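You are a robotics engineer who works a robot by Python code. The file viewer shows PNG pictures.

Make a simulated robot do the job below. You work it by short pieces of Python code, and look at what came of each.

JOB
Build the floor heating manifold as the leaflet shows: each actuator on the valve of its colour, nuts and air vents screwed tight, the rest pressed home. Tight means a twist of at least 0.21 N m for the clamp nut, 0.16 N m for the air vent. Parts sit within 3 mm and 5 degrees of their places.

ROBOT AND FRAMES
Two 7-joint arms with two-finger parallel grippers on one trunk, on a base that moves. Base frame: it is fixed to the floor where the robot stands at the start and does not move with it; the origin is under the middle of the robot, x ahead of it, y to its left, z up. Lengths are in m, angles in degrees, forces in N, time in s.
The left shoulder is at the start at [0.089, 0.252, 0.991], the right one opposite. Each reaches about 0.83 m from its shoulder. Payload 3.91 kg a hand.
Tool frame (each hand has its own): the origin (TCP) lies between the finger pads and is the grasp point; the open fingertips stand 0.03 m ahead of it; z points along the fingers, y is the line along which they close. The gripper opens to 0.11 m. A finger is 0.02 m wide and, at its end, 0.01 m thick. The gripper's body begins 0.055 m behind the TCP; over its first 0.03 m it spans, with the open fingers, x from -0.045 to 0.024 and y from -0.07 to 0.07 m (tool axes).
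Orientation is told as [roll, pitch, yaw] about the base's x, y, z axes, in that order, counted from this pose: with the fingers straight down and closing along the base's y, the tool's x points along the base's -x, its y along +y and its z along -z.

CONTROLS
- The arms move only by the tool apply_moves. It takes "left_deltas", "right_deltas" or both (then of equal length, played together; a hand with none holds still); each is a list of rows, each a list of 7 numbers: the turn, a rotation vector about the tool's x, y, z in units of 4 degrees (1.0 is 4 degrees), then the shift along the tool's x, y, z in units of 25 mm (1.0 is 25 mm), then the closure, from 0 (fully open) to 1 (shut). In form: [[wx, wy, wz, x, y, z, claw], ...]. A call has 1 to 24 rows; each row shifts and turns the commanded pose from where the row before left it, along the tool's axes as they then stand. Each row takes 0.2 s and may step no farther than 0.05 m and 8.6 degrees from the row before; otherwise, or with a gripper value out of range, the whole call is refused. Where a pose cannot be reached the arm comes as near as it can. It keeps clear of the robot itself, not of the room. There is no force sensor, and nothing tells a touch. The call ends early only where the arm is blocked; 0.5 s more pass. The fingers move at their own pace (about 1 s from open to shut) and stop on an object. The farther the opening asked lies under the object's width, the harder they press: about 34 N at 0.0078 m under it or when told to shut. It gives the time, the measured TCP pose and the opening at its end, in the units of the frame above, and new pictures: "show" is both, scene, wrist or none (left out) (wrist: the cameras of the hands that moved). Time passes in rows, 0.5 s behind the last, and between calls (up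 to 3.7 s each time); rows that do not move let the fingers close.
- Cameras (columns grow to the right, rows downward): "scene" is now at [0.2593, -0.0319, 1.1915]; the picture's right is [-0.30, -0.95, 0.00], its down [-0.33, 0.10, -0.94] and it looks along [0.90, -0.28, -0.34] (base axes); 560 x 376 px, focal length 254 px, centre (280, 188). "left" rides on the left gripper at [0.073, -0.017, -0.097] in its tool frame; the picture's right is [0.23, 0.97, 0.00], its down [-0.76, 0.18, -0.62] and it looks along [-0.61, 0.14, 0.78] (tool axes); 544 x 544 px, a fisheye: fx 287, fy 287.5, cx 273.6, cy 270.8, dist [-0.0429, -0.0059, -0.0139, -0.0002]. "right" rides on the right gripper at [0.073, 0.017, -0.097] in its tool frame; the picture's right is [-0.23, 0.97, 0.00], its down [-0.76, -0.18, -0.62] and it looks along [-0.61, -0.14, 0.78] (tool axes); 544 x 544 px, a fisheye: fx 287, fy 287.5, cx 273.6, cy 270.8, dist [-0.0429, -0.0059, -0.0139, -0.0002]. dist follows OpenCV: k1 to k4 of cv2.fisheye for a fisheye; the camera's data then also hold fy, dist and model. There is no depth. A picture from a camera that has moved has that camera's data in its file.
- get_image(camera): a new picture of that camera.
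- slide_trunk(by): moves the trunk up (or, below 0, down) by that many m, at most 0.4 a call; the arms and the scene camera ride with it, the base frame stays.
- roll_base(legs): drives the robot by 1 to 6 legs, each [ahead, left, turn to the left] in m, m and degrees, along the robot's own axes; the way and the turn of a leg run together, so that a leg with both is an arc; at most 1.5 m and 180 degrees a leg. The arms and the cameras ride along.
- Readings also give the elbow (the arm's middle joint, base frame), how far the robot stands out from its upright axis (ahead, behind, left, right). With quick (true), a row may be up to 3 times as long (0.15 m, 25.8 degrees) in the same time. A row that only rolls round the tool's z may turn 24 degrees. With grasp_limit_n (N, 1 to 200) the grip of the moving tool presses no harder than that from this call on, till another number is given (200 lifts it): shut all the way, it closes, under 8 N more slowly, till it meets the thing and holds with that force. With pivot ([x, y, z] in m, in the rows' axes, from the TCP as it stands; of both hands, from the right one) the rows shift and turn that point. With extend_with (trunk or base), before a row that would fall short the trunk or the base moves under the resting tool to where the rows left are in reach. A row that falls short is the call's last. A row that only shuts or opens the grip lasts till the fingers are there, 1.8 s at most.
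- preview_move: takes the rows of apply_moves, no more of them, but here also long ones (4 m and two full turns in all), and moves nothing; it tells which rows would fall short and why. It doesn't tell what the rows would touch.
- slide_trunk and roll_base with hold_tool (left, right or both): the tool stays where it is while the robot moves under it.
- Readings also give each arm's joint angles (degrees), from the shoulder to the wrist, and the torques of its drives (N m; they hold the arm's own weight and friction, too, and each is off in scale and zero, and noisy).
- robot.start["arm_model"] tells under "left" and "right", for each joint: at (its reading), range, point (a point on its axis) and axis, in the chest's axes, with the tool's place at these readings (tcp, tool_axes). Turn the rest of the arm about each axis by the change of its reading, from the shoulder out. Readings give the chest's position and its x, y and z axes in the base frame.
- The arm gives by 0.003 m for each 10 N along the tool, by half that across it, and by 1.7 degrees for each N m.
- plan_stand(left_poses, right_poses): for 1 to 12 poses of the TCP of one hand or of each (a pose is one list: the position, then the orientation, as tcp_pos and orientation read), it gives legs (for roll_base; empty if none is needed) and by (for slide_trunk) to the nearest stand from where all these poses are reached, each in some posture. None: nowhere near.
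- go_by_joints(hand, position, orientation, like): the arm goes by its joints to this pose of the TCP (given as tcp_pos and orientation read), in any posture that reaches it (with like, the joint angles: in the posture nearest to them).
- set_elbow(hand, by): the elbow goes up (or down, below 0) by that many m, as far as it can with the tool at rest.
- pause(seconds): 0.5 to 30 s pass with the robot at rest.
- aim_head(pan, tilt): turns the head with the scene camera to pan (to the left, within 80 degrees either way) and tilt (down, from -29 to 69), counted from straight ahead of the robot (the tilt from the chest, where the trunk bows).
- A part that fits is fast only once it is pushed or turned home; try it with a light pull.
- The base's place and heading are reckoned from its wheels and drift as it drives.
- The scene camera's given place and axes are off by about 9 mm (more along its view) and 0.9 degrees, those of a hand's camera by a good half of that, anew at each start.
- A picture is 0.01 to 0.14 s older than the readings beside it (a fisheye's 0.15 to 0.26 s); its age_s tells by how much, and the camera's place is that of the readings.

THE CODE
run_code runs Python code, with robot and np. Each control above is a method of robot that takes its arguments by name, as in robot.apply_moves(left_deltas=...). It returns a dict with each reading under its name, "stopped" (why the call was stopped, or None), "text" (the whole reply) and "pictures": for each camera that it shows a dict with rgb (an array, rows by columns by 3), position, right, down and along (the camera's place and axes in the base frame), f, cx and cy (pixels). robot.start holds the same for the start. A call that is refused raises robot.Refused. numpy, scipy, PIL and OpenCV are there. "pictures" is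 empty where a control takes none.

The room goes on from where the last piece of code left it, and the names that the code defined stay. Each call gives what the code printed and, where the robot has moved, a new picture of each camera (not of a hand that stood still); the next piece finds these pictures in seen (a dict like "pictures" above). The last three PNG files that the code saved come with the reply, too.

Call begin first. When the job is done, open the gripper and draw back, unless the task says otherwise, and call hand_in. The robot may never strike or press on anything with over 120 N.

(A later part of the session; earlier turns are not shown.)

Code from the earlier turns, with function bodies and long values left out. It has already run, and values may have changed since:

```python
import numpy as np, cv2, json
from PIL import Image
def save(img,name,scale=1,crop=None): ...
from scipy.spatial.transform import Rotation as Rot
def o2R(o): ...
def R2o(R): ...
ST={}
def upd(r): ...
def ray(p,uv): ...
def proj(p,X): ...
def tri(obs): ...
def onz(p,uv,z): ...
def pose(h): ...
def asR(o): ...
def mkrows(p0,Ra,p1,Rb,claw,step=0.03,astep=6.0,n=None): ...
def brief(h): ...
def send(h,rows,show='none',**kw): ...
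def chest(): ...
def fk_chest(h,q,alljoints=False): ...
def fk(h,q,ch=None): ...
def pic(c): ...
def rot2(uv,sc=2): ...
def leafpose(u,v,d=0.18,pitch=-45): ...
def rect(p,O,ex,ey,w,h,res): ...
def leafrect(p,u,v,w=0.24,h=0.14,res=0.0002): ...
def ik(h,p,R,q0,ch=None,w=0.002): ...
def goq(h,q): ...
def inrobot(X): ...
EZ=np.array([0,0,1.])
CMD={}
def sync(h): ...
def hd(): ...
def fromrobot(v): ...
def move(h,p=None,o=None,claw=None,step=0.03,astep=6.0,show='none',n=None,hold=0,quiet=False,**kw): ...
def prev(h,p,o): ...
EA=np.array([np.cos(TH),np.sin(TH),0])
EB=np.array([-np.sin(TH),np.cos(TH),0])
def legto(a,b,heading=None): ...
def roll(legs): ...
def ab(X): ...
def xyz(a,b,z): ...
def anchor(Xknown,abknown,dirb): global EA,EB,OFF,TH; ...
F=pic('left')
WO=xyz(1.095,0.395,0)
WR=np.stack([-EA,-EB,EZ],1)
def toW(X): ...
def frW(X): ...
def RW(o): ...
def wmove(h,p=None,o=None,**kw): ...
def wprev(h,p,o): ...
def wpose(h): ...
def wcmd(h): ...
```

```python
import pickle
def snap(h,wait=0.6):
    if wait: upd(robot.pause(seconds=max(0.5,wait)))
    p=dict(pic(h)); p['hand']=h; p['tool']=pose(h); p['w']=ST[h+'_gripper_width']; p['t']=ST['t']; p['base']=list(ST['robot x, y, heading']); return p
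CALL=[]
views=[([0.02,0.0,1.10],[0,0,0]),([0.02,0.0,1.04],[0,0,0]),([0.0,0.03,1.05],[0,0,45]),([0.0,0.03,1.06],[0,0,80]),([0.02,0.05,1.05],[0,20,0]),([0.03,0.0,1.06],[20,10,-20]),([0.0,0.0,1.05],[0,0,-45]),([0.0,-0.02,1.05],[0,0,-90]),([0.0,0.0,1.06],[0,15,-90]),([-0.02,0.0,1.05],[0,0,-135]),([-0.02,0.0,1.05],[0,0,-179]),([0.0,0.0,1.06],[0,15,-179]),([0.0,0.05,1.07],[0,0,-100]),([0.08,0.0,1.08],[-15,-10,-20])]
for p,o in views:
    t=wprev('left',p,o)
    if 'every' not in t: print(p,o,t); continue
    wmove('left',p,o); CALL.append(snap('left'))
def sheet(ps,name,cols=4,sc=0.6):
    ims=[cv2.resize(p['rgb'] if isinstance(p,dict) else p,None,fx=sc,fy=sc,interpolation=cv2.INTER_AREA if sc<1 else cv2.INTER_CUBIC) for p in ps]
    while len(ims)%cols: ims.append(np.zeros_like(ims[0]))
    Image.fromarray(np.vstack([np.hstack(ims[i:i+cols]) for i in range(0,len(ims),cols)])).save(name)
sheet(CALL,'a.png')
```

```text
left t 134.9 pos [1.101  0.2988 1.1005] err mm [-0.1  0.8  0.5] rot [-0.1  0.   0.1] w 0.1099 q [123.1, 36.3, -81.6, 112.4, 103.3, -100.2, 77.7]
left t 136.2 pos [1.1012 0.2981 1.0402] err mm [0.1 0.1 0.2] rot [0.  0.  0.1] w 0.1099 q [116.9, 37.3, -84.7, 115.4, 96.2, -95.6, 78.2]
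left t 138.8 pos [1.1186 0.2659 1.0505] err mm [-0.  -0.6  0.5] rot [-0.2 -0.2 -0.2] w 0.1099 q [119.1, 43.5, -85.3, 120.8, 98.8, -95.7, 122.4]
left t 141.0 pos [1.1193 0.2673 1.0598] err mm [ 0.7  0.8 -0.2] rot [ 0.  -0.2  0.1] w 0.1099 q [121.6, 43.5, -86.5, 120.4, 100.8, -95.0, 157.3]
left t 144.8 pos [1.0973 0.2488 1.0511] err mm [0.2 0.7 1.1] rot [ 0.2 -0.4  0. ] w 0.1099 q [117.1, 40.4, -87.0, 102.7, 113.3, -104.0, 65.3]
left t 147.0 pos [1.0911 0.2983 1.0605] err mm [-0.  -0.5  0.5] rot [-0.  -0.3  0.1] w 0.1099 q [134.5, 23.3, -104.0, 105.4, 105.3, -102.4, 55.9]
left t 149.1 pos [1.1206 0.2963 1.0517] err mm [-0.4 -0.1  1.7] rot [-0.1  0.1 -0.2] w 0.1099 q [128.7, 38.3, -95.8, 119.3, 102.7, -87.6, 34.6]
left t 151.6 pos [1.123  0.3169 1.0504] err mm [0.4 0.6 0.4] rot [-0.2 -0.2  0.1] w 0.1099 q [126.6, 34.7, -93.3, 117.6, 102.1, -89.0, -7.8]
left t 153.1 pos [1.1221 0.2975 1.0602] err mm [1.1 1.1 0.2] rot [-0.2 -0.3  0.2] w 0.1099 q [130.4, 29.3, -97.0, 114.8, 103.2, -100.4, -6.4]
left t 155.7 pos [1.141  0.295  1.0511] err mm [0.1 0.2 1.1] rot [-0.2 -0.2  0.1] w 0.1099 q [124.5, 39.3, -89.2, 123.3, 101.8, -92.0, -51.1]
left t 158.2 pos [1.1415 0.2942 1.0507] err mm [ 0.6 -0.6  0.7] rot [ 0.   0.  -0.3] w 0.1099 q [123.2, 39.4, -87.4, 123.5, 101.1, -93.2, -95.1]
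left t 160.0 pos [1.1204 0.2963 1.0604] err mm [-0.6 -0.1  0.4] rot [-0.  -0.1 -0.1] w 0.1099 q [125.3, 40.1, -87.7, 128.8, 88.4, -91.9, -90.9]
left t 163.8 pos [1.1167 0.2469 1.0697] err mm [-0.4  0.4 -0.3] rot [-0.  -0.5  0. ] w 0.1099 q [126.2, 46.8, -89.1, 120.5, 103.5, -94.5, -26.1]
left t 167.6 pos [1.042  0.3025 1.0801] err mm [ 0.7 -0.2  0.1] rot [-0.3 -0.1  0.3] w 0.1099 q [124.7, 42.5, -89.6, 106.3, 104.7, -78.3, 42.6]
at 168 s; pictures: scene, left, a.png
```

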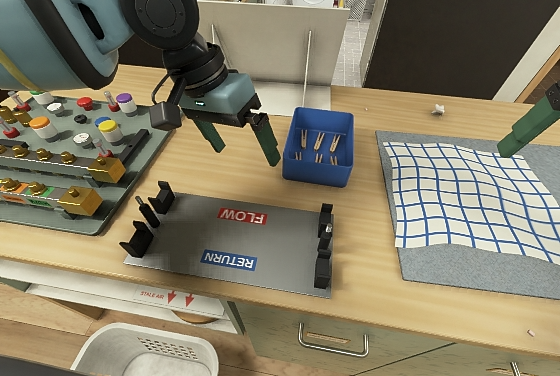

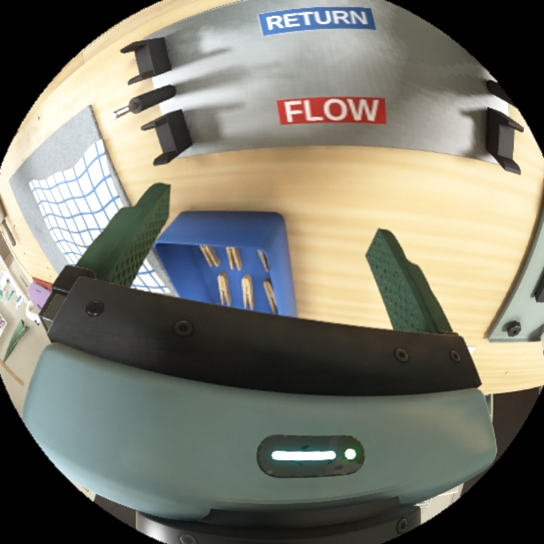

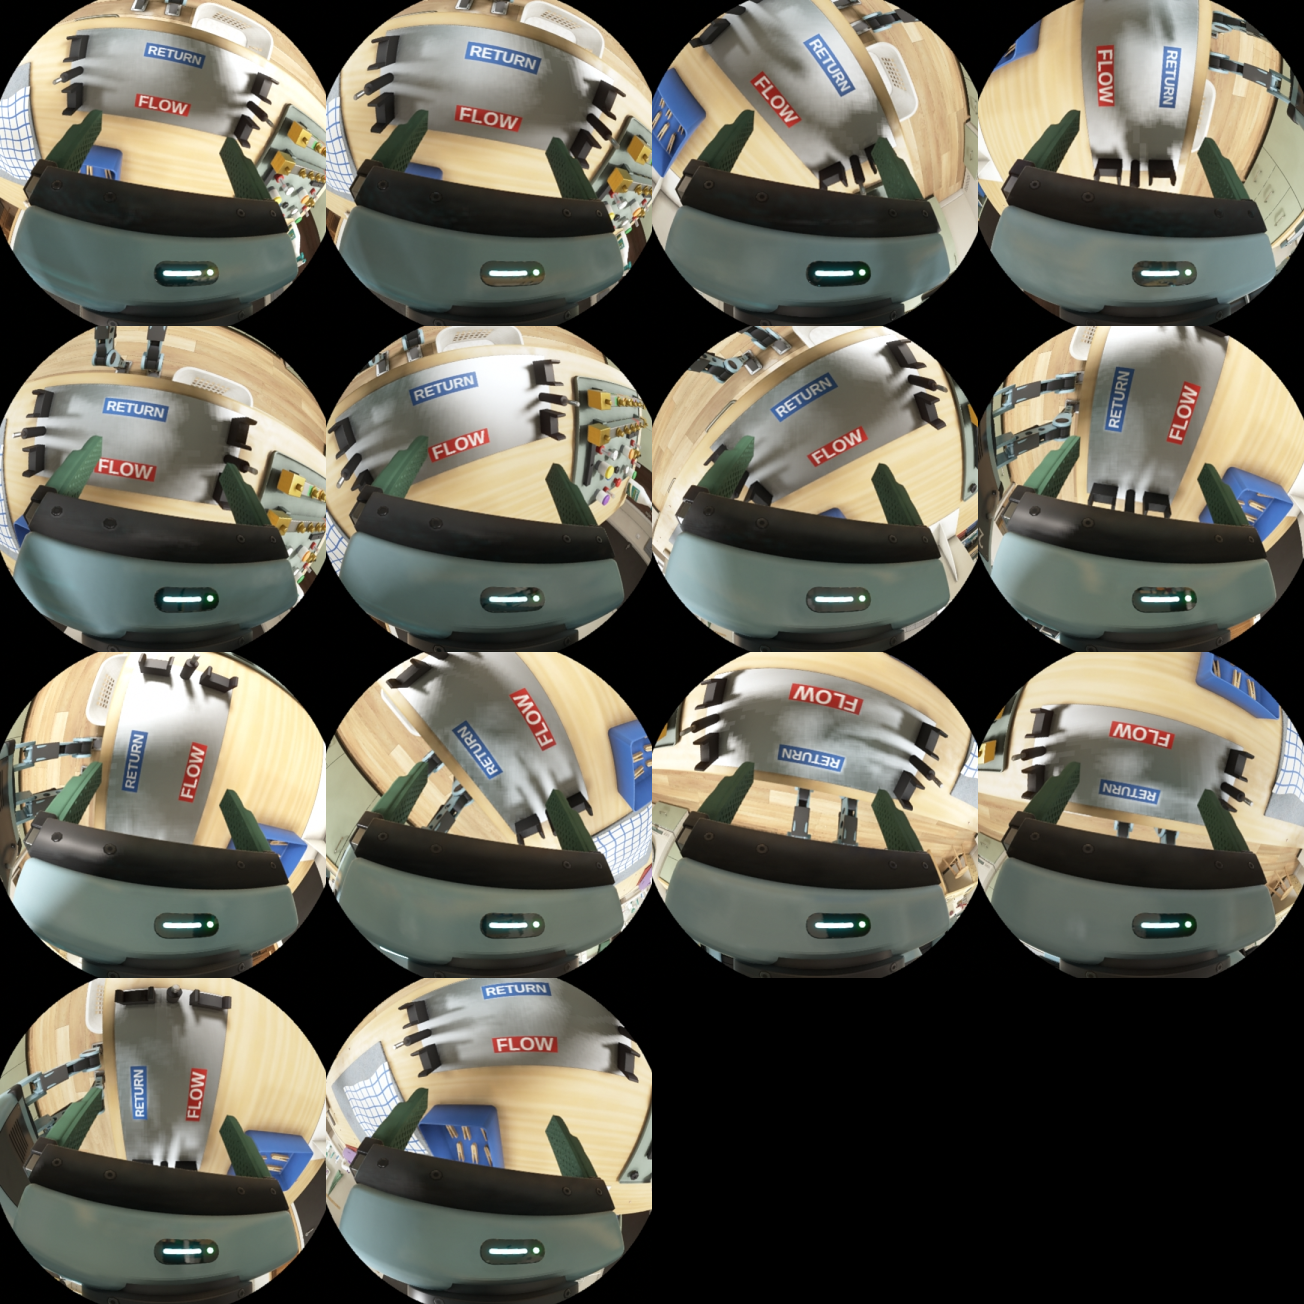

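```python
wmove('left',[0.08,0.40,1.16],[0,0,0])
CALR=[]
views=[([0.02,-0.10,1.14],[0,0,0]),([0.02,-0.02,1.05],[0,0,0]),([0.02,-0.04,1.06],[0,20,0]),([0.0,-0.03,1.05],[0,0,-45]),([0.0,-0.03,1.05],[0,0,-80]),([0.03,-0.02,1.06],[-20,10,20]),([0.0,-0.02,1.05],[0,0,45]),([0.0,0.0,1.05],[0,0,90]),([0.0,-0.02,1.06],[0,15,90]),([-0.02,-0.02,1.05],[0,0,135]),([-0.02,-0.02,1.05],[0,0,179]),([0.0,-0.05,1.07],[0,0,100]),([0.0,-0.1,1.08],[0,25,90]),([0.08,-0.02,1.08],[15,-10,20])]
for p,o in views:
    t=wprev('right',p,o)
    if 'every' not in t: print(p,o,t); continue
    wmove('right',p,o); CALR.append(snap('right'))
sheet(CALR,'a.png')
wmove('right',[0.05,-0.40,1.15],[0,0,0])
```

```text
left t 171.4 pos [ 1.0098 -0.0988  1.1601] err mm [ 0.  -2.7  0.1] rot [ 0.1 -0.3  0. ] w 0.1099 q [135.1, 66.3, -90.1, 73.2, 92.9, -112.2, 7.0]
right t 174.1 pos [1.1106 0.3987 1.1376] err mm [ 1.7  1.  -2.4] rot [ 0.3 -0.5  0. ] w 0.1098 q [129.0, 6.5, -82.8, 89.8, 106.9, -99.2, 86.1]
right t 176.3 pos [1.1043 0.3194 1.0485] err mm [ 1.7  1.5 -1.5] rot [ 0.4 -0.5  0. ] w 0.1098 q [125.0, -5.9, -89.6, 80.8, 101.4, -91.4, 87.2]
right t 178.3 pos [1.1067 0.3391 1.0593] err mm [ 2.5  1.3 -0.7] rot [ 0.2 -0.4  0.1] w 0.1098 q [119.9, -5.4, -84.8, 69.5, 113.9, -101.2, 78.8]
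right t 181.1 pos [1.1255 0.3273 1.0503] err mm [2.1 1.  0.3] rot [ 0.1 -0.2 -0.2] w 0.1098 q [127.0, -3.7, -92.0, 87.2, 103.7, -87.9, 135.9]
right t 183.2 pos [1.1237 0.3257 1.0483] err mm [ 0.3 -0.6 -1.7] rot [ 0.2 -0.5 -0.1] w 0.1098 q [130.5, -4.1, -94.4, 86.9, 107.0, -85.8, 170.1]
[0.03, -0.02, 1.06] [-20, 10, 20] right hand would fall short: row 5, 6 (row 5: the arm would meet the robot's body; short by 0.006 m and 21.0 degrees; no clear posture reaches the last pose from here; it does with the base 0.071 m ahead and 0.071 to the left; it does with the tool turned by [-14.0, -4.0, -3.0] degrees about the base axes; with extend_with the robot looks for a place from which the rows are in reach)
right t 188.5 pos [1.1257 0.3171 1.0481] err mm [ 3.1  0.8 -1.9] rot [ 0.3 -0.2  0.1] w 0.1098 q [124.6, -5.6, -87.0, 85.1, 100.1, -93.1, 46.5]
right t 191.0 pos [1.1239 0.2972 1.0485] err mm [ 2.9  0.8 -1.5] rot [ 0.4 -0.3  0. ] w 0.1098 q [122.1, -9.4, -84.8, 80.6, 97.3, -95.4, 1.0]
right t 192.9 pos [1.1257 0.316  1.058 ] err mm [ 3.1 -0.3 -2. ] rot [ 0.2 -0.5  0.2] w 0.1098 q [120.4, -14.8, -84.4, 72.9, 95.4, -110.7, -1.5]
right t 195.5 pos [1.1447 0.3152 1.0483] err mm [ 2.2  0.4 -1.7] rot [-0.1 -0.3  0. ] w 0.1098 q [122.1, -5.4, -86.5, 88.8, 98.8, -92.8, -39.8]
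right t 197.9 pos [1.1442 0.3143 1.0499] err mm [ 1.7 -0.5 -0.1] rot [ 0.6 -0.4 -0.1] w 0.1098 q [120.8, -5.8, -84.8, 88.5, 97.3, -95.0, -83.5]
right t 201.8 pos [1.127  0.3459 1.0699] err mm [ 2.1 -0.3 -0.1] rot [ 0.1 -0.3  0. ] w 0.1098 q [126.3, -0.5, -87.2, 89.9, 102.7, -92.8, -8.8]
right t 203.8 pos [1.1314 0.3955 1.0785] err mm [ 2.5 -0.6 -1.5] rot [ 0.4 -0.  -0.2] w 0.1098 q [138.1, -6.9, -102.1, 84.3, 114.7, -103.9, -3.5]
right t 207.5 pos [1.0433 0.3224 1.0784] err mm [ 0.5 -0.2 -1.6] rot [ 0.2 -0.5 -0.1] w 0.1098 q [134.6, 1.2, -101.3, 80.1, 113.4, -66.0, 54.7]
right t 211.1 pos [1.1036 0.7001 1.1493] err mm [ 0.9  1.  -0.7] rot [ 0.2 -0.5 -0.1] w 0.1098 q [151.8, 50.0, -110.3, 106.1, 116.1, -93.8, 52.9]
at 211 s; pictures: scene, right, left, a.png
```

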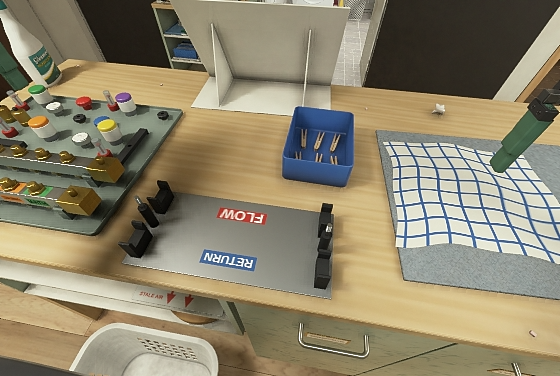

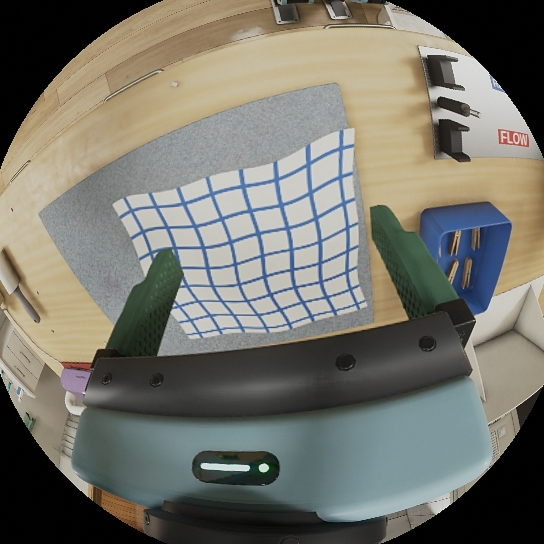

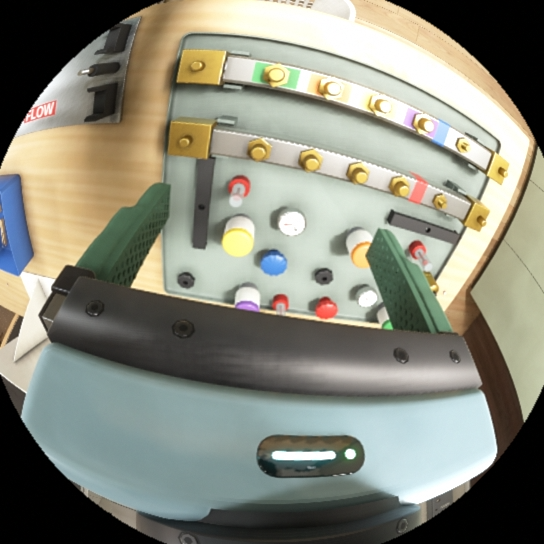

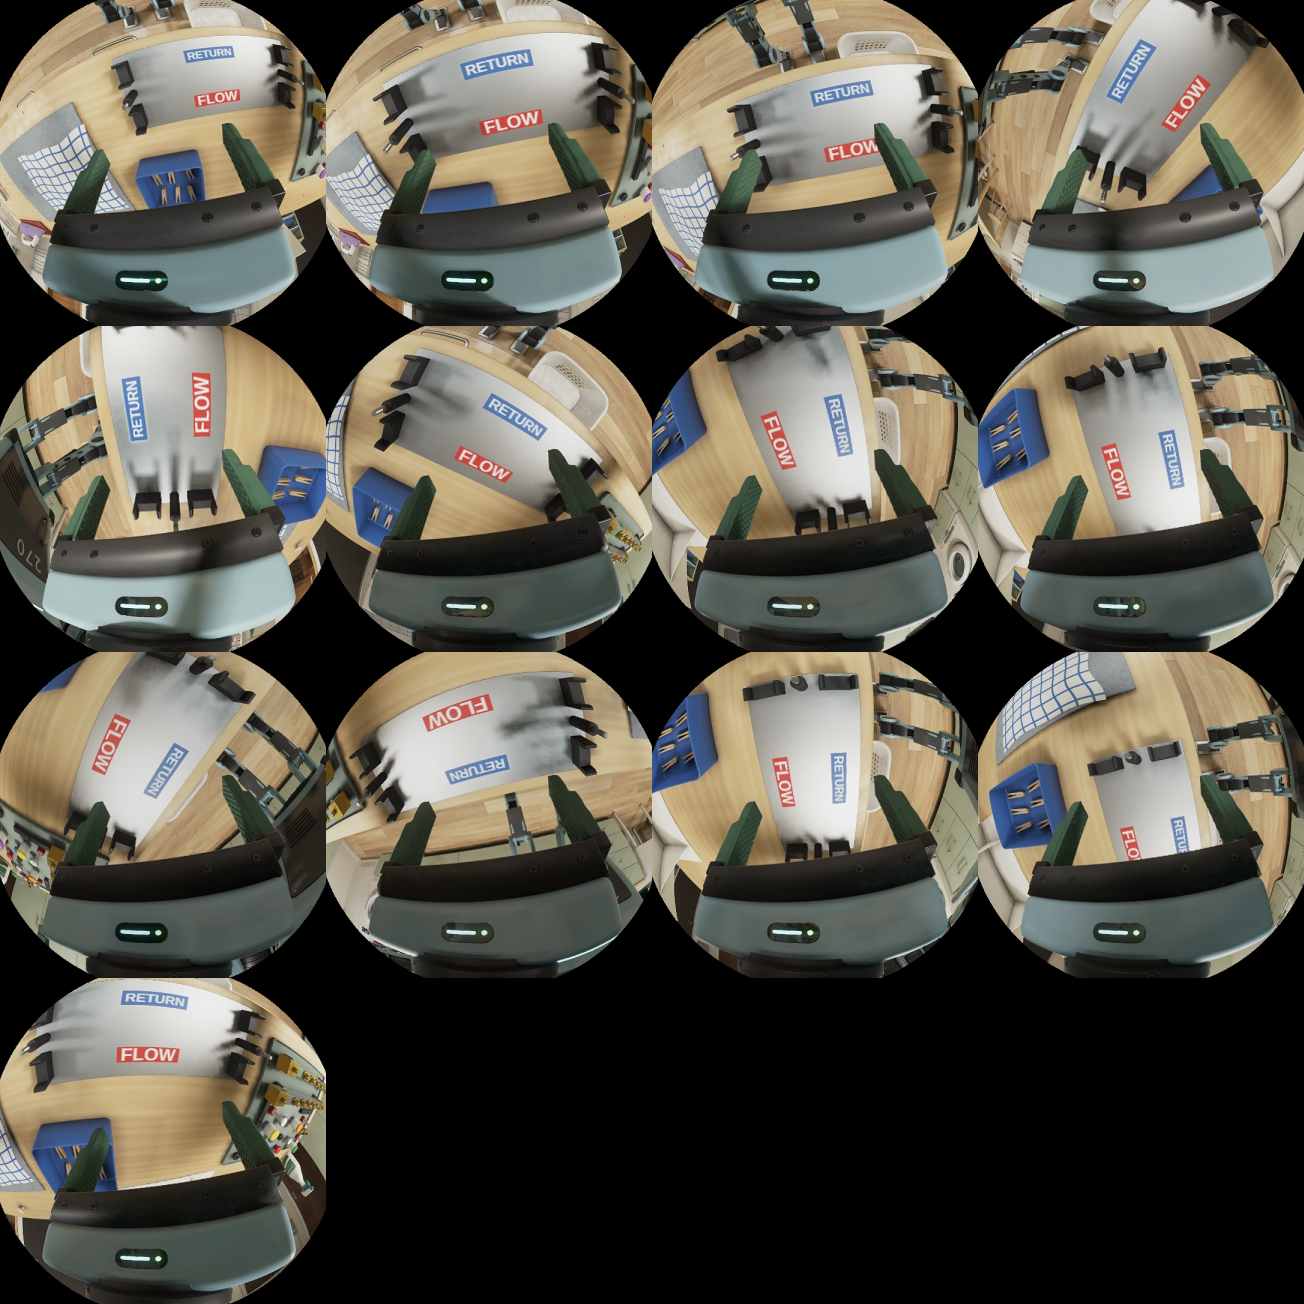

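```python
CALR.append(snap('right'))
MASK={}
for h,poly in(('left',[(0,350),(38,305),(62,262),(85,245),(120,203),(155,178),(176,180),(174,220),(150,285),(260,305),(385,320),(360,260),(376,224),(400,230),(435,278),(458,328),(544,340),(544,544),(0,544)]),('right',[(0,420),(85,345),(130,278),(160,243),(178,248),(190,275),(165,348),(290,335),(400,315),(364,240),(365,202),(392,200),(425,235),(452,292),(475,298),(544,360),(544,544),(0,544)])):
    m=np.zeros((544,544),np.uint8); cv2.circle(m,(274,271),272,255,-1); cv2.fillPoly(m,[np.array(poly,np.int32)],0); m[:4]=0;m[:,:4]=0;m[:,-4:]=0; MASK[h]=m
HE={'left':np.zeros(6),'right':np.zeros(6),'scene':np.zeros(6)}
def cal(p,he=None,dp=None):
    he=HE[p.get('hand','scene')] if he is None else he
    C=np.stack([p['right'],p['down'],p['along']],1); U,_,Vt=np.linalg.svd(C); C=U@Vt
    pos=p['position']+C@he[:3]; C=C@Rot.from_rotvec(he[3:]).as_matrix()
    if dp is not None:
        D=Rot.from_rotvec(dp[3:]).as_matrix(); t=p['tool'][0] if 'tool' in p else pos
        pos=t+D@(pos-t)+dp[:3]; C=D@C
    q=dict(p); q['position']=toW(pos); C=WR.T@C; q['right'],q['down'],q['along']=C.T
    return q   # camera in W frame
def patch(c,X,half,res=0.0005,mask=True):
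    n=int(round(half/res)); g=np.arange(-n,n+1)*res
    G=np.array(X)+g[:,None,None]*np.array([-1.,0,0])+g[None,:,None]*np.array([0,-1.,0])
    uv=proj(c,G.reshape(-1,3)).reshape(len(g),len(g),2).astype(np.float32)
    im=cv2.remap(c['rgb'],uv[...,0],uv[...,1],cv2.INTER_CUBIC)
    m=cv2.remap(MASK[c['hand']],uv[...,0],uv[...,1],cv2.INTER_NEAREST) if c.get('hand') in MASK else np.full(uv.shape[:2],255,np.uint8)
    return im,m
def match(c,T,X,half,search,res=0.0005,ch=None):
    im,m=patch(c,X,half+search,res)
    f=(lambda a:a.min(2).astype(np.float32)) if ch is None else ch
    s=cv2.matchTemplate(f(im),f(T),cv2.TM_CCOEFF_NORMED)
    i,j=np.unravel_index(np.argmax(s),s.shape)
    if i in(0,s.shape[0]-1) or j in(0,s.shape[1]-1): return None
    if m[i:i+T.shape[0],j:j+T.shape[1]].min()==0: return None
    di=0.5*(s[i-1,j]-s[i+1,j])/(s[i-1,j]-2*s[i,j]+s[i+1,j]); dj=0.5*(s[i,j-1]-s[i,j+1])/(s[i,j-1]-2*s[i,j]+s[i,j+1])
    k=(s.shape[0]-1)/2
    return np.array(X)+np.array([-(i+di-k)*res,-(j+dj-k)*res,0]),s[i,j]
ims=[patch(cal(p),[0,0,0.9],0.09,0.0006)[0] for p in CALL[:8]+CALR[:8]]
sheet(ims,'a.png',4,1)
```

```text
at 212 s; pictures: scene, a.png
```

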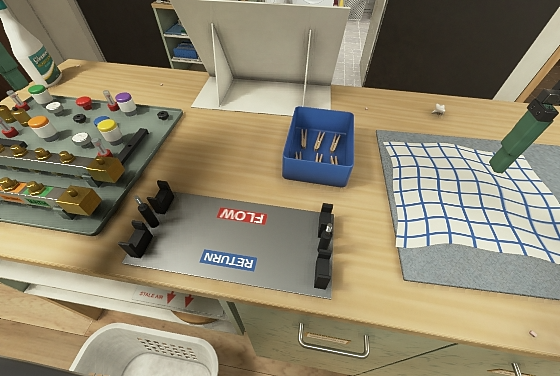

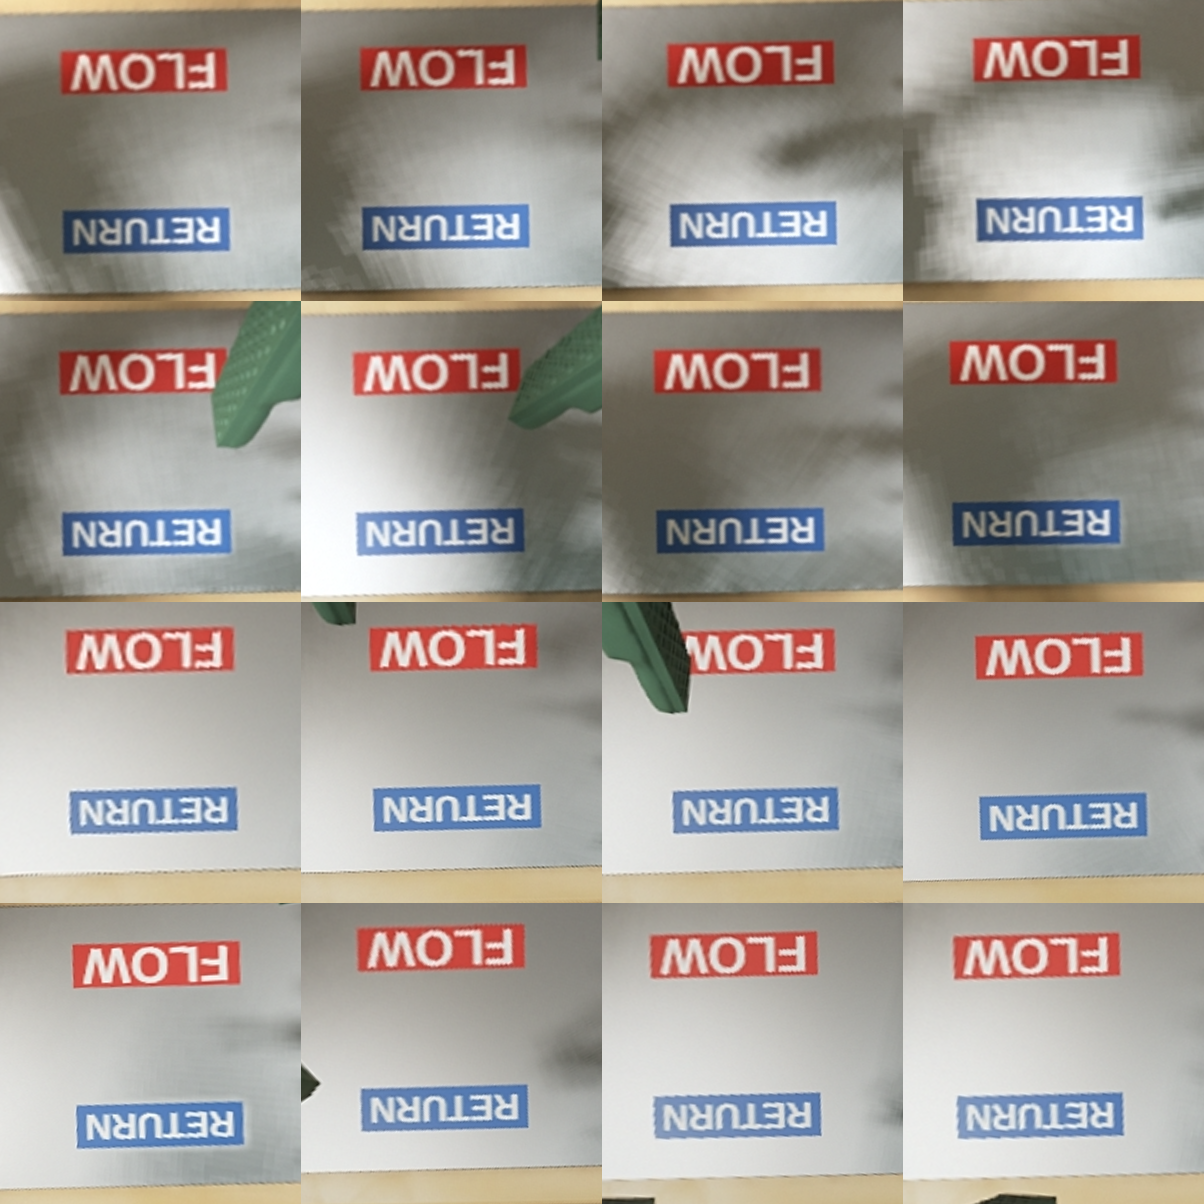

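```python
from scipy.sparse import lil_matrix
VIEWS=CALL+CALR
ref=cal(CALL[1])
FEAT=[]
for X0,Y0 in((0.0498,0.005),(-0.046,0.003)):
    for dy in(-0.036,-0.018,0,0.018,0.036):
        X=np.array([X0,Y0+dy,0.9]); FEAT.append(dict(X=X,T=patch(ref,X,0.011)[0],half=0.011,lab=True))
def track(views,feats,search,dps=None,thr=0.8):
    obs=[]
    for i,p in enumerate(views):
        c=cal(p,dp=None if dps is None else dps[i])
        for j,f in enumerate(feats):
            m=match(c,f['T'],f['X'],f['half'],search)
            if m is not None and m[1]>thr: obs.append((i,j,proj(c,m[0]),m[1]))
    return obs
def BA(views,feats,obs,sp=0.0004,sr=np.radians(0.1),spx=0.3):
    nv,nf=len(views),len(feats)
    x0=np.r_[HE['left'],HE['right'],np.zeros(6*nv),np.concatenate([f['X'] for f in feats])]
    byv=[[o for o in obs if o[0]==i] for i in range(nv)]
    def res(x):
        X=x[12+6*nv:].reshape(-1,3); out=[]
        for i,p in enumerate(views):
            if not byv[i]: continue
            c=cal(p,x[:6] if p['hand']=='left' else x[6:12],x[12+6*i:18+6*i])
            out.append(((np.atleast_2d(proj(c,X[[o[1] for o in byv[i]]]))-np.array([o[2] for o in byv[i]]))/spx).ravel())
        d=x[12:12+6*nv].reshape(-1,6)
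        out.append((d/np.array([sp]*3+[sr]*3)).ravel()); out.append(x[:12]/np.array(([0.005]*3+[0.01]*3)*2)); out.append((x[12+6*nv:]-x0[12+6*nv:])/0.02)
        return np.concatenate(out)
    n=len(res(x0)); S=lil_matrix((n,len(x0))); k=0
    for i,p in enumerate(views):
        for o in byv[i]:
            S[k:k+2,(0 if p['hand']=='left' else 6):(6 if p['hand']=='left' else 12)]=1; S[k:k+2,12+6*i:18+6*i]=1; S[k:k+2,12+6*nv+3*o[1]:15+6*nv+3*o[1]]=1; k+=2
    no=k
    for a in list(range(12,12+6*nv))+list(range(12))+list(range(12+6*nv,len(x0))): S[k,a]=1;k+=1
    from scipy.optimize._numdiff import approx_derivative,group_columns
    grp=group_columns(S); x=x0.copy()
    for it in range(8):
        r=res(x); J=approx_derivative(res,x,method='2-point',abs_step=1e-6,sparsity=(S,grp)).toarray()
        w=np.ones(n); w[:no]=1/np.sqrt(1+(r[:no]/2)**2) if it>1 else 1
        H=(J*w[:,None]).T@(J*w[:,None]); x=x-np.linalg.solve(H,(J*w[:,None]).T@(r*w))
    r=res(x); sd=np.sqrt(np.diag(np.linalg.inv(H)))
    print('n',len(obs),'px rms',np.sqrt(np.mean(r[:no]**2))*spx,'median',np.median(abs(r[:no]))*spx)
    for k_,nm in((0,'left'),(6,'right')): print(nm,x[k_:k_+3]*1000,np.degrees(x[k_+3:k_+6]),'sd',sd[k_:k_+3]*1000,np.degrees(sd[k_+3:k_+6]))
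    d=x[12:12+6*nv].reshape(-1,6); print('pose rms',d[:,:3].std(0)*1000,np.degrees(d[:,3:].std(0)))
    return x[:6],x[6:12],d,x[12+6*nv:].reshape(-1,3)
obs=track(VIEWS,FEAT,0.015); 
hl,hr,DP,XS=BA(VIEWS,FEAT,obs); print(XS); print(np.c_[DP[:,:3]*1000,np.degrees(DP[:,3:])].round(2))
```

```text
n 259 px rms 0.08108175235957975 median 0.05034944953736443
left [-1.2741  3.9936 -1.2609] [-0.8434  0.3377 -0.223 ] sd [0.6892 0.7023 0.5489] [0.1397 0.1381 0.1154]
right [ 2.5438 -5.8339 -9.1536] [-0.4224 -0.0076  0.0572] sd [0.5869 0.685  0.5238] [0.1217 0.1188 0.1028]
pose rms [0.4503 0.5048 0.2452] [0.0828 0.0751 0.0283]
[[ 0.0556 -0.0309  0.9024]
 [ 0.0556 -0.0128  0.9025]
 [ 0.0555  0.0055  0.9025]
 [ 0.0555  0.0237  0.9025]
 [ 0.0552  0.0419  0.9027]
 [-0.0413 -0.0336  0.9026]
 [-0.0414 -0.0155  0.9026]
 [-0.0415  0.0026  0.9027]
 [-0.0416  0.0208  0.9027]
 [-0.0417  0.0389  0.9028]]
[[-0.05  0.26  0.3   0.06  0.02 -0.  ]
 [ 0.9   0.7   0.07  0.1  -0.13  0.01]
 [ 0.61  0.88 -0.19  0.14 -0.11 -0.02]
 [ 0.11 -0.37 -0.16 -0.07 -0.03 -0.04]
 [ 0.14  0.3   0.25  0.06 -0.03 -0.02]
 [-0.25  0.67  0.26  0.11  0.04 -0.03]
 [-0.6   0.22 -0.27  0.04  0.07  0.03]
 [-0.19  0.56 -0.42  0.1   0.02 -0.  ]
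 [-0.09  0.55  0.17  0.1   0.01  0.04]
 [ 0.11  0.19  0.27  0.04 -0.01 -0.  ]
 [ 0.14  0.18 -0.65  0.03 -0.02 -0.01]
 [-0.48  0.64 -0.02  0.11  0.09  0.  ]
 [-0.05 -0.24 -0.08 -0.04  0.01  0.02]
 [-0.15 -0.28  0.25 -0.06  0.    0.02]
 [-0.13 -0.1   0.07 -0.03  0.04 -0.03]
 [ 0.37 -1.41 -0.12 -0.22 -0.06 -0.01]
 [ 0.52 -0.19  0.08 -0.04 -0.09  0.01]
 [ 0.67 -0.48 -0.05 -0.08 -0.1  -0.05]
 [ 0.9  -0.64  0.05 -0.11 -0.15  0.03]
 [ 0.23 -0.53 -0.08 -0.08 -0.05  0.01]
 [-0.32 -0.78 -0.29 -0.12  0.04  0.05]
 [-0.27 -0.25 -0.42 -0.02  0.04  0.02]
 [-0.35  0.38  0.06  0.06  0.06 -0.03]
 [ 0.03  0.16  0.15  0.02  0.    0.05]
 [-0.32 -0.17  0.38 -0.06  0.06 -0.04]
 [-0.21 -0.16  0.09 -0.04  0.05 -0.01]
 [-1.23 -0.1   0.27 -0.03  0.23 -0.05]
 [ 0.    0.    0.    0.    0.    0.  ]]
at 212 s; pictures: none, as the robot has not moved
```

```python
HE['left'],HE['right']=hl,hr
for f,X in zip(FEAT,XS): f['X']=X
ref=cal(VIEWS[1],dp=DP[1])
for f in FEAT: f['T']=patch(ref,f['X'],0.011)[0]
refc=cal(CALR[-1])
im,m=patch(refc,[0.1,-0.40,0.91],0.15,0.0005)
g=cv2.GaussianBlur(im[...,0].astype(np.float32),(0,0),3.0)
from scipy.ndimage import minimum_filter
bl_=cv2.GaussianBlur((im[...,0].astype(np.float32)),(0,0),9)
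mn=(bl_==minimum_filter(bl_,35))&(cv2.erode(m,np.ones((50,50)))>0)&(im[...,2].astype(int)-im[...,0]>40)
CF=[]
vis=im.copy()
for i,j in zip(*np.nonzero(mn)):
    X=np.array([0.1+(300-i)*0.0005,-0.40+(300-j)*0.0005,0.91])
    if X[1]>-0.43: CF.append(dict(X=X,T=patch(refc,X,0.012)[0],half=0.012)); cv2.circle(vis,(int(j),int(i)),5,(255,0,0),1)
save(vis,'a.png'); print(len(CF))
ALLF=FEAT+CF
obs=track(VIEWS,ALLF,0.008,DP,0.8)
cnt=np.bincount([o[1] for o in obs],minlength=len(ALLF)); print(cnt)
hl,hr,DP,XS=BA(VIEWS,ALLF,obs,sp=0.0005)
```

```text
16
[25 27 26 25 25 27 27 27 25 25  7  3  5  7  4  5  5  6  6  6  5  7  6  7  7  9]
n 354 px rms 0.06943669901673082 median 0.041967603964067735
left [-1.1742  3.9983 -1.092 ] [-0.8691  0.2442 -0.0695] sd [0.2539 0.5968 0.5667] [0.1021 0.0629 0.0732]
right [ 3.4623 -5.469  -8.9291] [-0.3952 -0.2226  0.0907] sd [0.3521 0.5789 0.5603] [0.0896 0.0749 0.073 ]
pose rms [0.548  0.63   0.3362] [0.0612 0.0533 0.0325]
at 212 s; pictures: a.png
```

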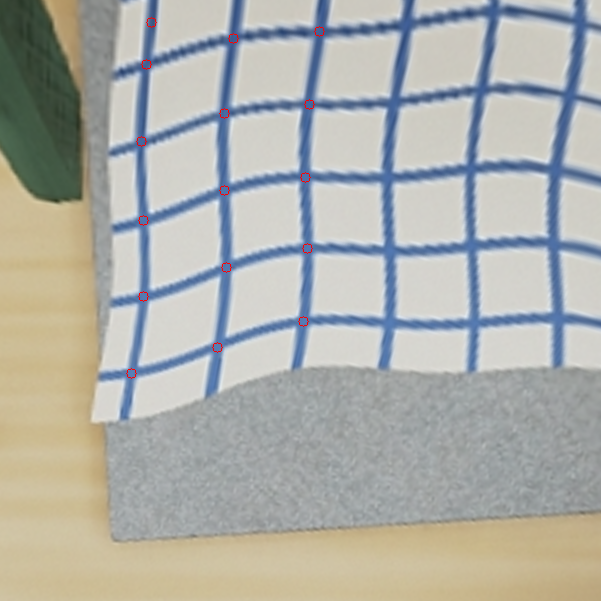

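```python
HE['left'],HE['right']=hl,hr
for f,X in zip(ALLF,XS): f['X']=X
cl=[([0.02,0.0,1.10],[0,0,0]),([0.02,0.0,1.04],[0,0,0]),([0.0,0.03,1.05],[0,0,45]),([0.0,0.03,1.06],[0,0,80]),([0.02,0.05,1.05],[0,20,0]),([0.03,0.0,1.06],[20,10,-20]),([0.0,0.0,1.05],[0,0,-45]),([0.0,-0.02,1.05],[0,0,-90]),([0.0,0.0,1.06],[0,15,-90]),([-0.02,0.0,1.05],[0,0,-135]),([-0.02,0.0,1.05],[0,0,-179]),([0.0,0.0,1.06],[0,15,-179]),([0.0,0.05,1.07],[0,0,-100]),([0.08,0.0,1.08],[-15,-10,-20])]
cr=[v for i,v in enumerate(views) if i!=5]
A=[]
for i,(p,o) in enumerate(cl+cr):
    v=VIEWS[i]; rd=toW(v['tool'][0])-p; tr_=rd+DP[i,:3]@WR
    rr=np.degrees(Rot.from_matrix(v['tool'][1]@RW(o).T).as_rotvec())@WR; rt=rr+np.degrees(DP[i,3:])@WR
    A.append(np.r_[rd*1000,tr_*1000,rr,rt]); print(i,A[-1].round(2),v['base'])
A=np.array(A); print(A[:14].std(0).round(2)); print(A[14:].std(0).round(2))
```

```text
0 [-0.1  -0.44  0.6   0.02 -0.88  0.98  0.    0.    0.02 -0.03  0.01 -0.02] [1.5347, 0.4023, 176.0]
1 [-0.21 -0.25  0.7  -1.17 -1.17  0.89  0.    0.    0.02 -0.07  0.09  0.02] [1.5347, 0.4023, 176.0]
2 [ 0.32  0.31  0.2  -0.21 -0.78  0.09  0.21  0.35 -0.38  0.1   0.41 -0.38] [1.5347, 0.4023, 176.0]
3 [-0.49 -0.86 -0.3  -0.59 -0.5  -0.51 -0.06  0.21  0.02 -0.02  0.24 -0.  ] [1.5347, 0.4023, 176.0]
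4 [-0.09  0.22  0.2  -0.21 -0.19  0.53 -0.09  0.4   0.15 -0.14  0.41  0.14] [1.5347, 0.4023, 176.0]
5 [ 0.49  0.19  0.    0.92 -0.54  0.42  0.1   0.28  0.02  0.03  0.23 -0.01] [1.5347, 0.4023, 176.0]
6 [ 0.52 -0.17  1.5   1.3  -0.4   1.2   0.14 -0.   -0.18  0.11 -0.06 -0.14] [1.5347, 0.4023, 176.0]
7 [-0.47 -0.61  0.4  -0.2  -1.24 -0.12  0.2   0.2   0.12  0.12  0.18  0.13] [1.5347, 0.4023, 176.0]
8 [-0.92 -0.98  0.1  -0.63 -1.59  0.33  0.2   0.29  0.19  0.13  0.26  0.24] [1.5347, 0.4023, 176.0]
9 [-0.15 -0.09  1.1  -0.25 -0.2   1.5   0.21  0.21  0.12  0.14  0.18  0.07] [1.5347, 0.4023, 176.0]
10 [-0.68  0.26  0.5  -0.8  -0.03 -0.4   0.   -0.1  -0.18  0.01 -0.08 -0.22] [1.5347, 0.4023, 176.0]
11 [ 0.48  0.33  0.4   1.17 -0.68  0.19 -0.    0.2   0.02 -0.03  0.14 -0.  ] [1.5347, 0.4023, 176.0]
12 [ 0.61 -0.51 -0.3   0.78 -0.4  -0.39 -0.03  0.41 -0.18 -0.02  0.39 -0.17] [1.5347, 0.4023, 176.0]
13 [-0.6   0.65 -0.3  -0.71  0.69 -0.05  0.25  0.12  0.15  0.29  0.17  0.21] [1.5347, 0.4023, 176.0]
14 [-1.37 -1.16 -2.5  -1.21 -0.8  -2.7  -0.4   0.5   0.02 -0.3   0.49  0.07] [1.5347, 0.4023, 176.0]
15 [-1.34 -1.51 -1.4  -2.    0.12 -1.34 -0.4   0.5   0.02 -0.29  0.55  0.04] [1.5347, 0.4023, 176.0]
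16 [-1.41 -0.97  0.   -2.23 -0.49  0.39 -0.28  0.3   0.12 -0.31  0.38  0.11] [1.5347, 0.4023, 176.0]
17 [-1.95 -1.16 -0.1  -2.84 -0.64 -0.05 -0.07  0.21 -0.08 -0.01  0.28 -0.15] [1.5347, 0.4023, 176.0]
18 [-0.37  0.47 -1.7  -1.55  1.18 -1.67 -0.35  0.24  0.02 -0.27  0.36  0.01] [1.5347, 0.4023, 176.0]
19 [-3.06 -0.81 -1.8  -3.4  -0.15 -1.81 -0.42  0.14  0.02 -0.4   0.16  0.03] [1.5347, 0.4023, 176.0]
20 [-2.82 -1.03 -1.5  -2.45 -0.09 -1.95 -0.4   0.3  -0.18 -0.31  0.27 -0.15] [1.5347, 0.4023, 176.0]
21 [-3.14  0.18 -2.   -2.9   0.53 -2.6  -0.2   0.48  0.19 -0.18  0.47  0.18] [1.5347, 0.4023, 176.0]
22 [-2.15 -0.52 -1.8  -1.65 -0.79 -1.78 -0.07  0.5  -0.08 -0.1   0.45 -0.12] [1.5347, 0.4023, 176.0]
23 [-1.71  0.32  0.   -1.7   0.28  0.1  -0.6   0.21 -0.08 -0.6   0.2  -0.04] [1.5347, 0.4023, 176.0]
24 [-0.75 -0.12 -1.6  -0.47  0.22 -1.15 -0.25  0.26  0.02 -0.19  0.24 -0.03] [1.5347, 0.4023, 176.0]
25 [-2.77  0.56 -1.5  -2.8   1.04 -1.13 -0.2   0.09 -0.03 -0.19  0.06 -0.01] [1.5347, 0.4023, 176.0]
26 [-0.67 -0.02 -1.6   0.77  0.05 -1.72 -0.26  0.44 -0.   -0.16  0.3  -0.  ] [1.5347, 0.4023, 176.0]
[0.49 0.47 0.51 0.75 0.55 0.6  0.12 0.15 0.16 0.11 0.15 0.17]
[0.9  0.68 0.77 1.08 0.61 0.93 0.14 0.14 0.09 0.14 0.14 0.09]
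at 212 s; pictures: none, as the robot has not moved
```

```python
CV=[cal(p,dp=DP[i]) for i,p in enumerate(VIEWS)]
def zoom(c,X,half=0.04,px=400,up=None,gamma=1.0):
    X=np.array(X,float); d=X-c['position']; D=np.linalg.norm(d); al=d/D
    up=np.array([0,0,1.]) if up is None else np.array(up,float)
    rt=np.cross(al,up); rt/=np.linalg.norm(rt); dn=np.cross(al,rt); f=px/2/(half/D)
    g=(np.arange(px)-(px-1)/2)/f
    G=c['position']+al+g[None,:,None]*rt+g[:,None,None]*dn
    uv=proj(c,G.reshape(-1,3)).reshape(px,px,2).astype(np.float32)
    im=cv2.remap(c['rgb'],uv[...,0],uv[...,1],cv2.INTER_CUBIC)
    if gamma!=1: im=(255*(im/255.)**gamma).astype(np.uint8)
    return dict(position=c['position'],right=rt,down=dn,along=al,f=f,cx=(px-1)/2,cy=(px-1)/2,rgb=np.ascontiguousarray(im))
def draw(c,lines,col=(0,255,0)):
    im=c['rgb'].copy()
    for L in lines:
        cc=col
        if isinstance(L,tuple): L,cc=L
        uv=np.atleast_2d(proj(c,np.array(L)))
        cv2.polylines(im,[np.round(uv*16).astype(np.int32)],False,cc,1,cv2.LINE_AA,4)
    return im
def circ(X,r,n=40): t=np.linspace(0,2*np.pi,n); return np.array(X)+np.c_[r*np.cos(t),r*np.sin(t),0*t]
def box(x0,x1,y0,y1,z0,z1):
    r=lambda z:[[x0,y0,z],[x1,y0,z],[x1,y1,z],[x0,y1,z],[x0,y0,z]]
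    return [r(z0),r(z1)]+[[[x,y,z0],[x,y,z1]] for x in(x0,x1) for y in(y0,y1)]
ZL=[zoom(CV[i],[0.005,0.17,0.94],0.08,500,gamma=0.6) for i in(1,4,8,15,16,17)]
sheet(ZL,'a.png',3,1)
ZR=[zoom(CV[i],[0.005,-0.165,0.94],0.08,500,gamma=0.6) for i in(1,4,13,15,16,20)]
sheet(ZR,'b.png',3,1)
```

```text
at 212 s; pictures: a.png, b.png
```

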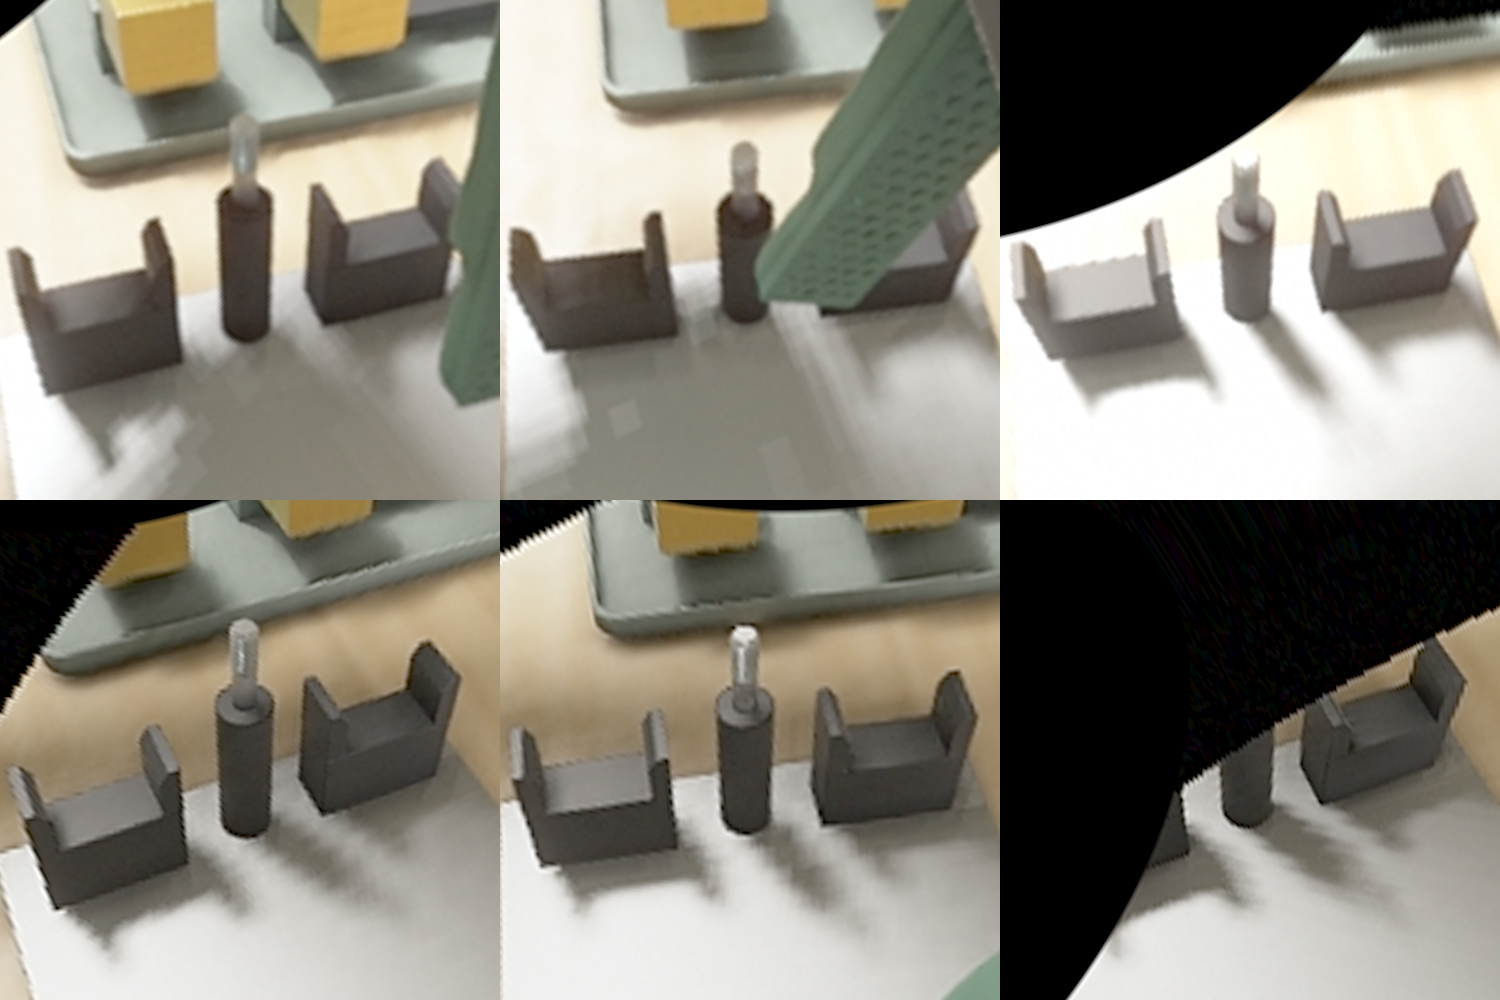

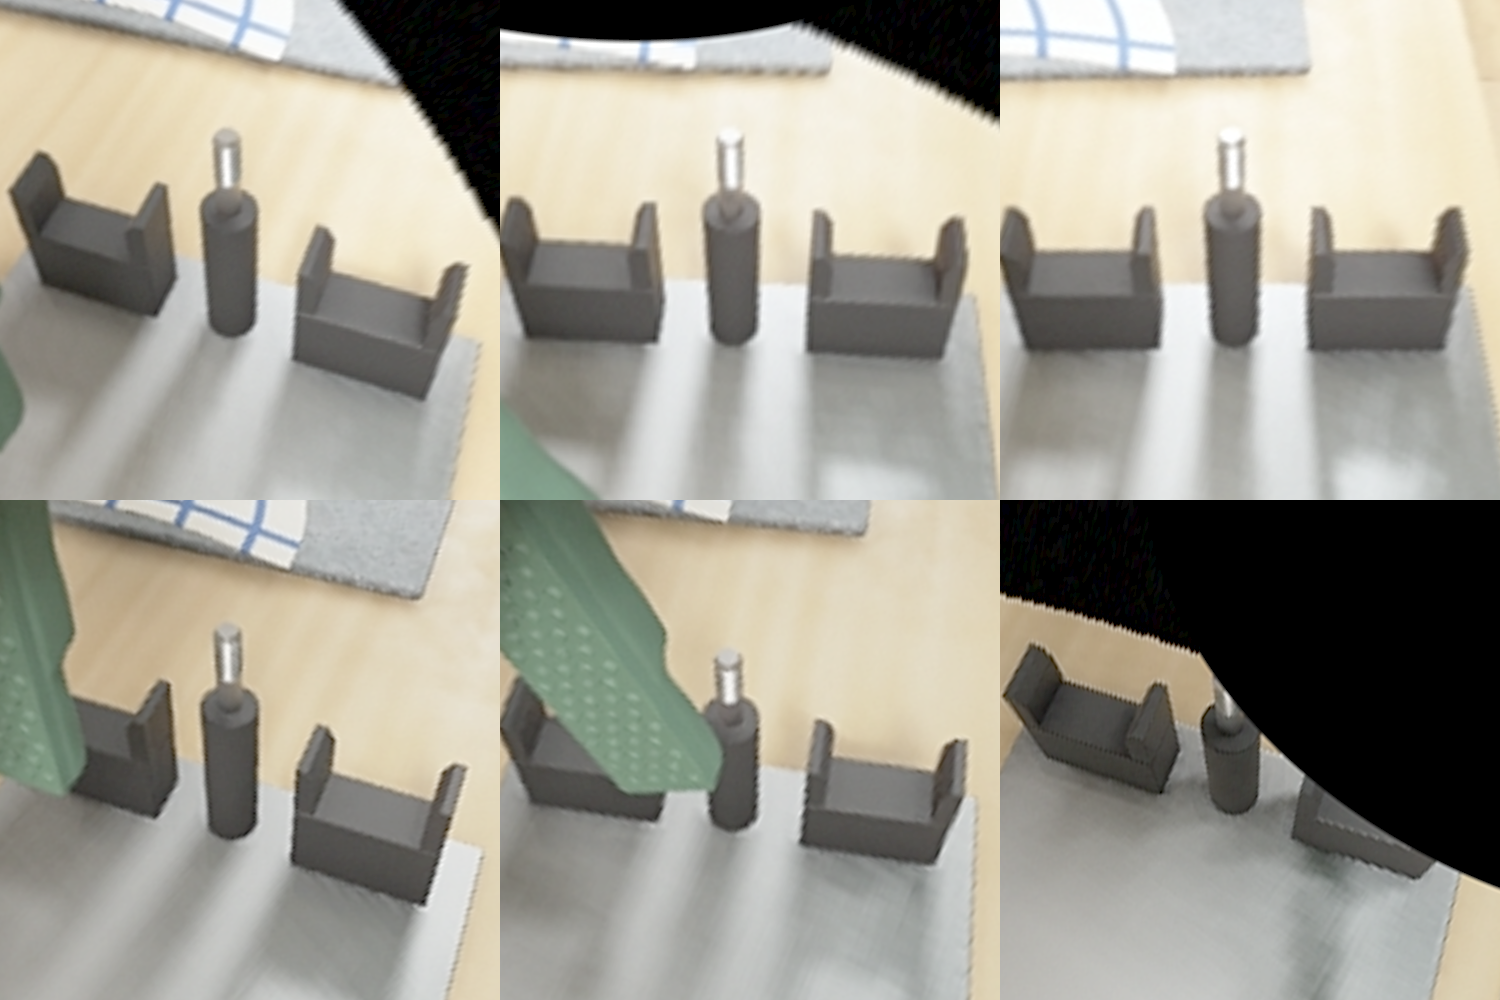

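```python
print('studL',tri([(ZL[0],(245,122)),(ZL[1],(244,150)),(ZL[2],(245,160)),(ZL[3],(244,128)),(ZL[4],(243,134))]))
print('postL',tri([(ZL[0],(245,200)),(ZL[2],(245,218)),(ZL[3],(245,208)),(ZL[4],(244,206))]))
print('studR',tri([(ZR[0],(228,135)),(ZR[1],(230,135)),(ZR[2],(231,135)),(ZR[3],(228,131)),(ZR[4],(228,156))]))
z0=0.9024
for uv in[(541,864-500),(677,848-500),(819,824-500),(950,808-500)]: print(onz(ZL[4],(uv[0]-500,uv[1]),z0))
for uv in[(1027,349),(1160,349),(1311,349),(1444,349)]: print(onz(ZR[2],(uv[0]-1000,uv[1]),z0))
print('floor',tri([(ZL[4],(542-500,812-500)),(ZL[2],(1047-1000,318)),(ZL[3],(52,848-500))]))
print('walltop',tri([(ZL[4],(663-500,712-500)),(ZL[2],(1161-1000,219)),(ZL[3],(158,727-500)),(ZL[0],(159,219))]))
print('corner',onz(ZR[2],(470,284),z0),onz(ZR[0],(480,342),z0))
```

```text
studL (array([0.0033, 0.1692, 0.9921]), [0.0004, 0.0004, 0.0007, 0.0003, 0.0005])
postL (array([0.0031, 0.1685, 0.9626]), [0.0005, 0.0003, 0.0008, 0.0004])
studR (array([ 0.0102, -0.1621,  0.9911]), [0.0001, 0.0002, 0.0001, 0.0001, 0.0002])
[-0.0676  0.161   0.9024]
[-0.0215  0.1606  0.9024]
[0.0285 0.1631 0.9024]
[0.0755 0.1629 0.9024]
[ 0.0807 -0.1516  0.9024]
[ 0.0353 -0.1524  0.9024]
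[-0.0162 -0.1534  0.9024]
[-0.0616 -0.1542  0.9024]
floor (array([-0.0621,  0.1611,  0.9325]), [0.0003, 0.0007, 0.0008])
walltop (array([-0.0214,  0.1789,  0.9524]), [0.0004, 0.0004, 0.0003, 0.0002])
corner [-0.0743 -0.1832  0.9024] [-0.0741 -0.1826  0.9024]
at 212 s; pictures: none, as the robot has not moved
```

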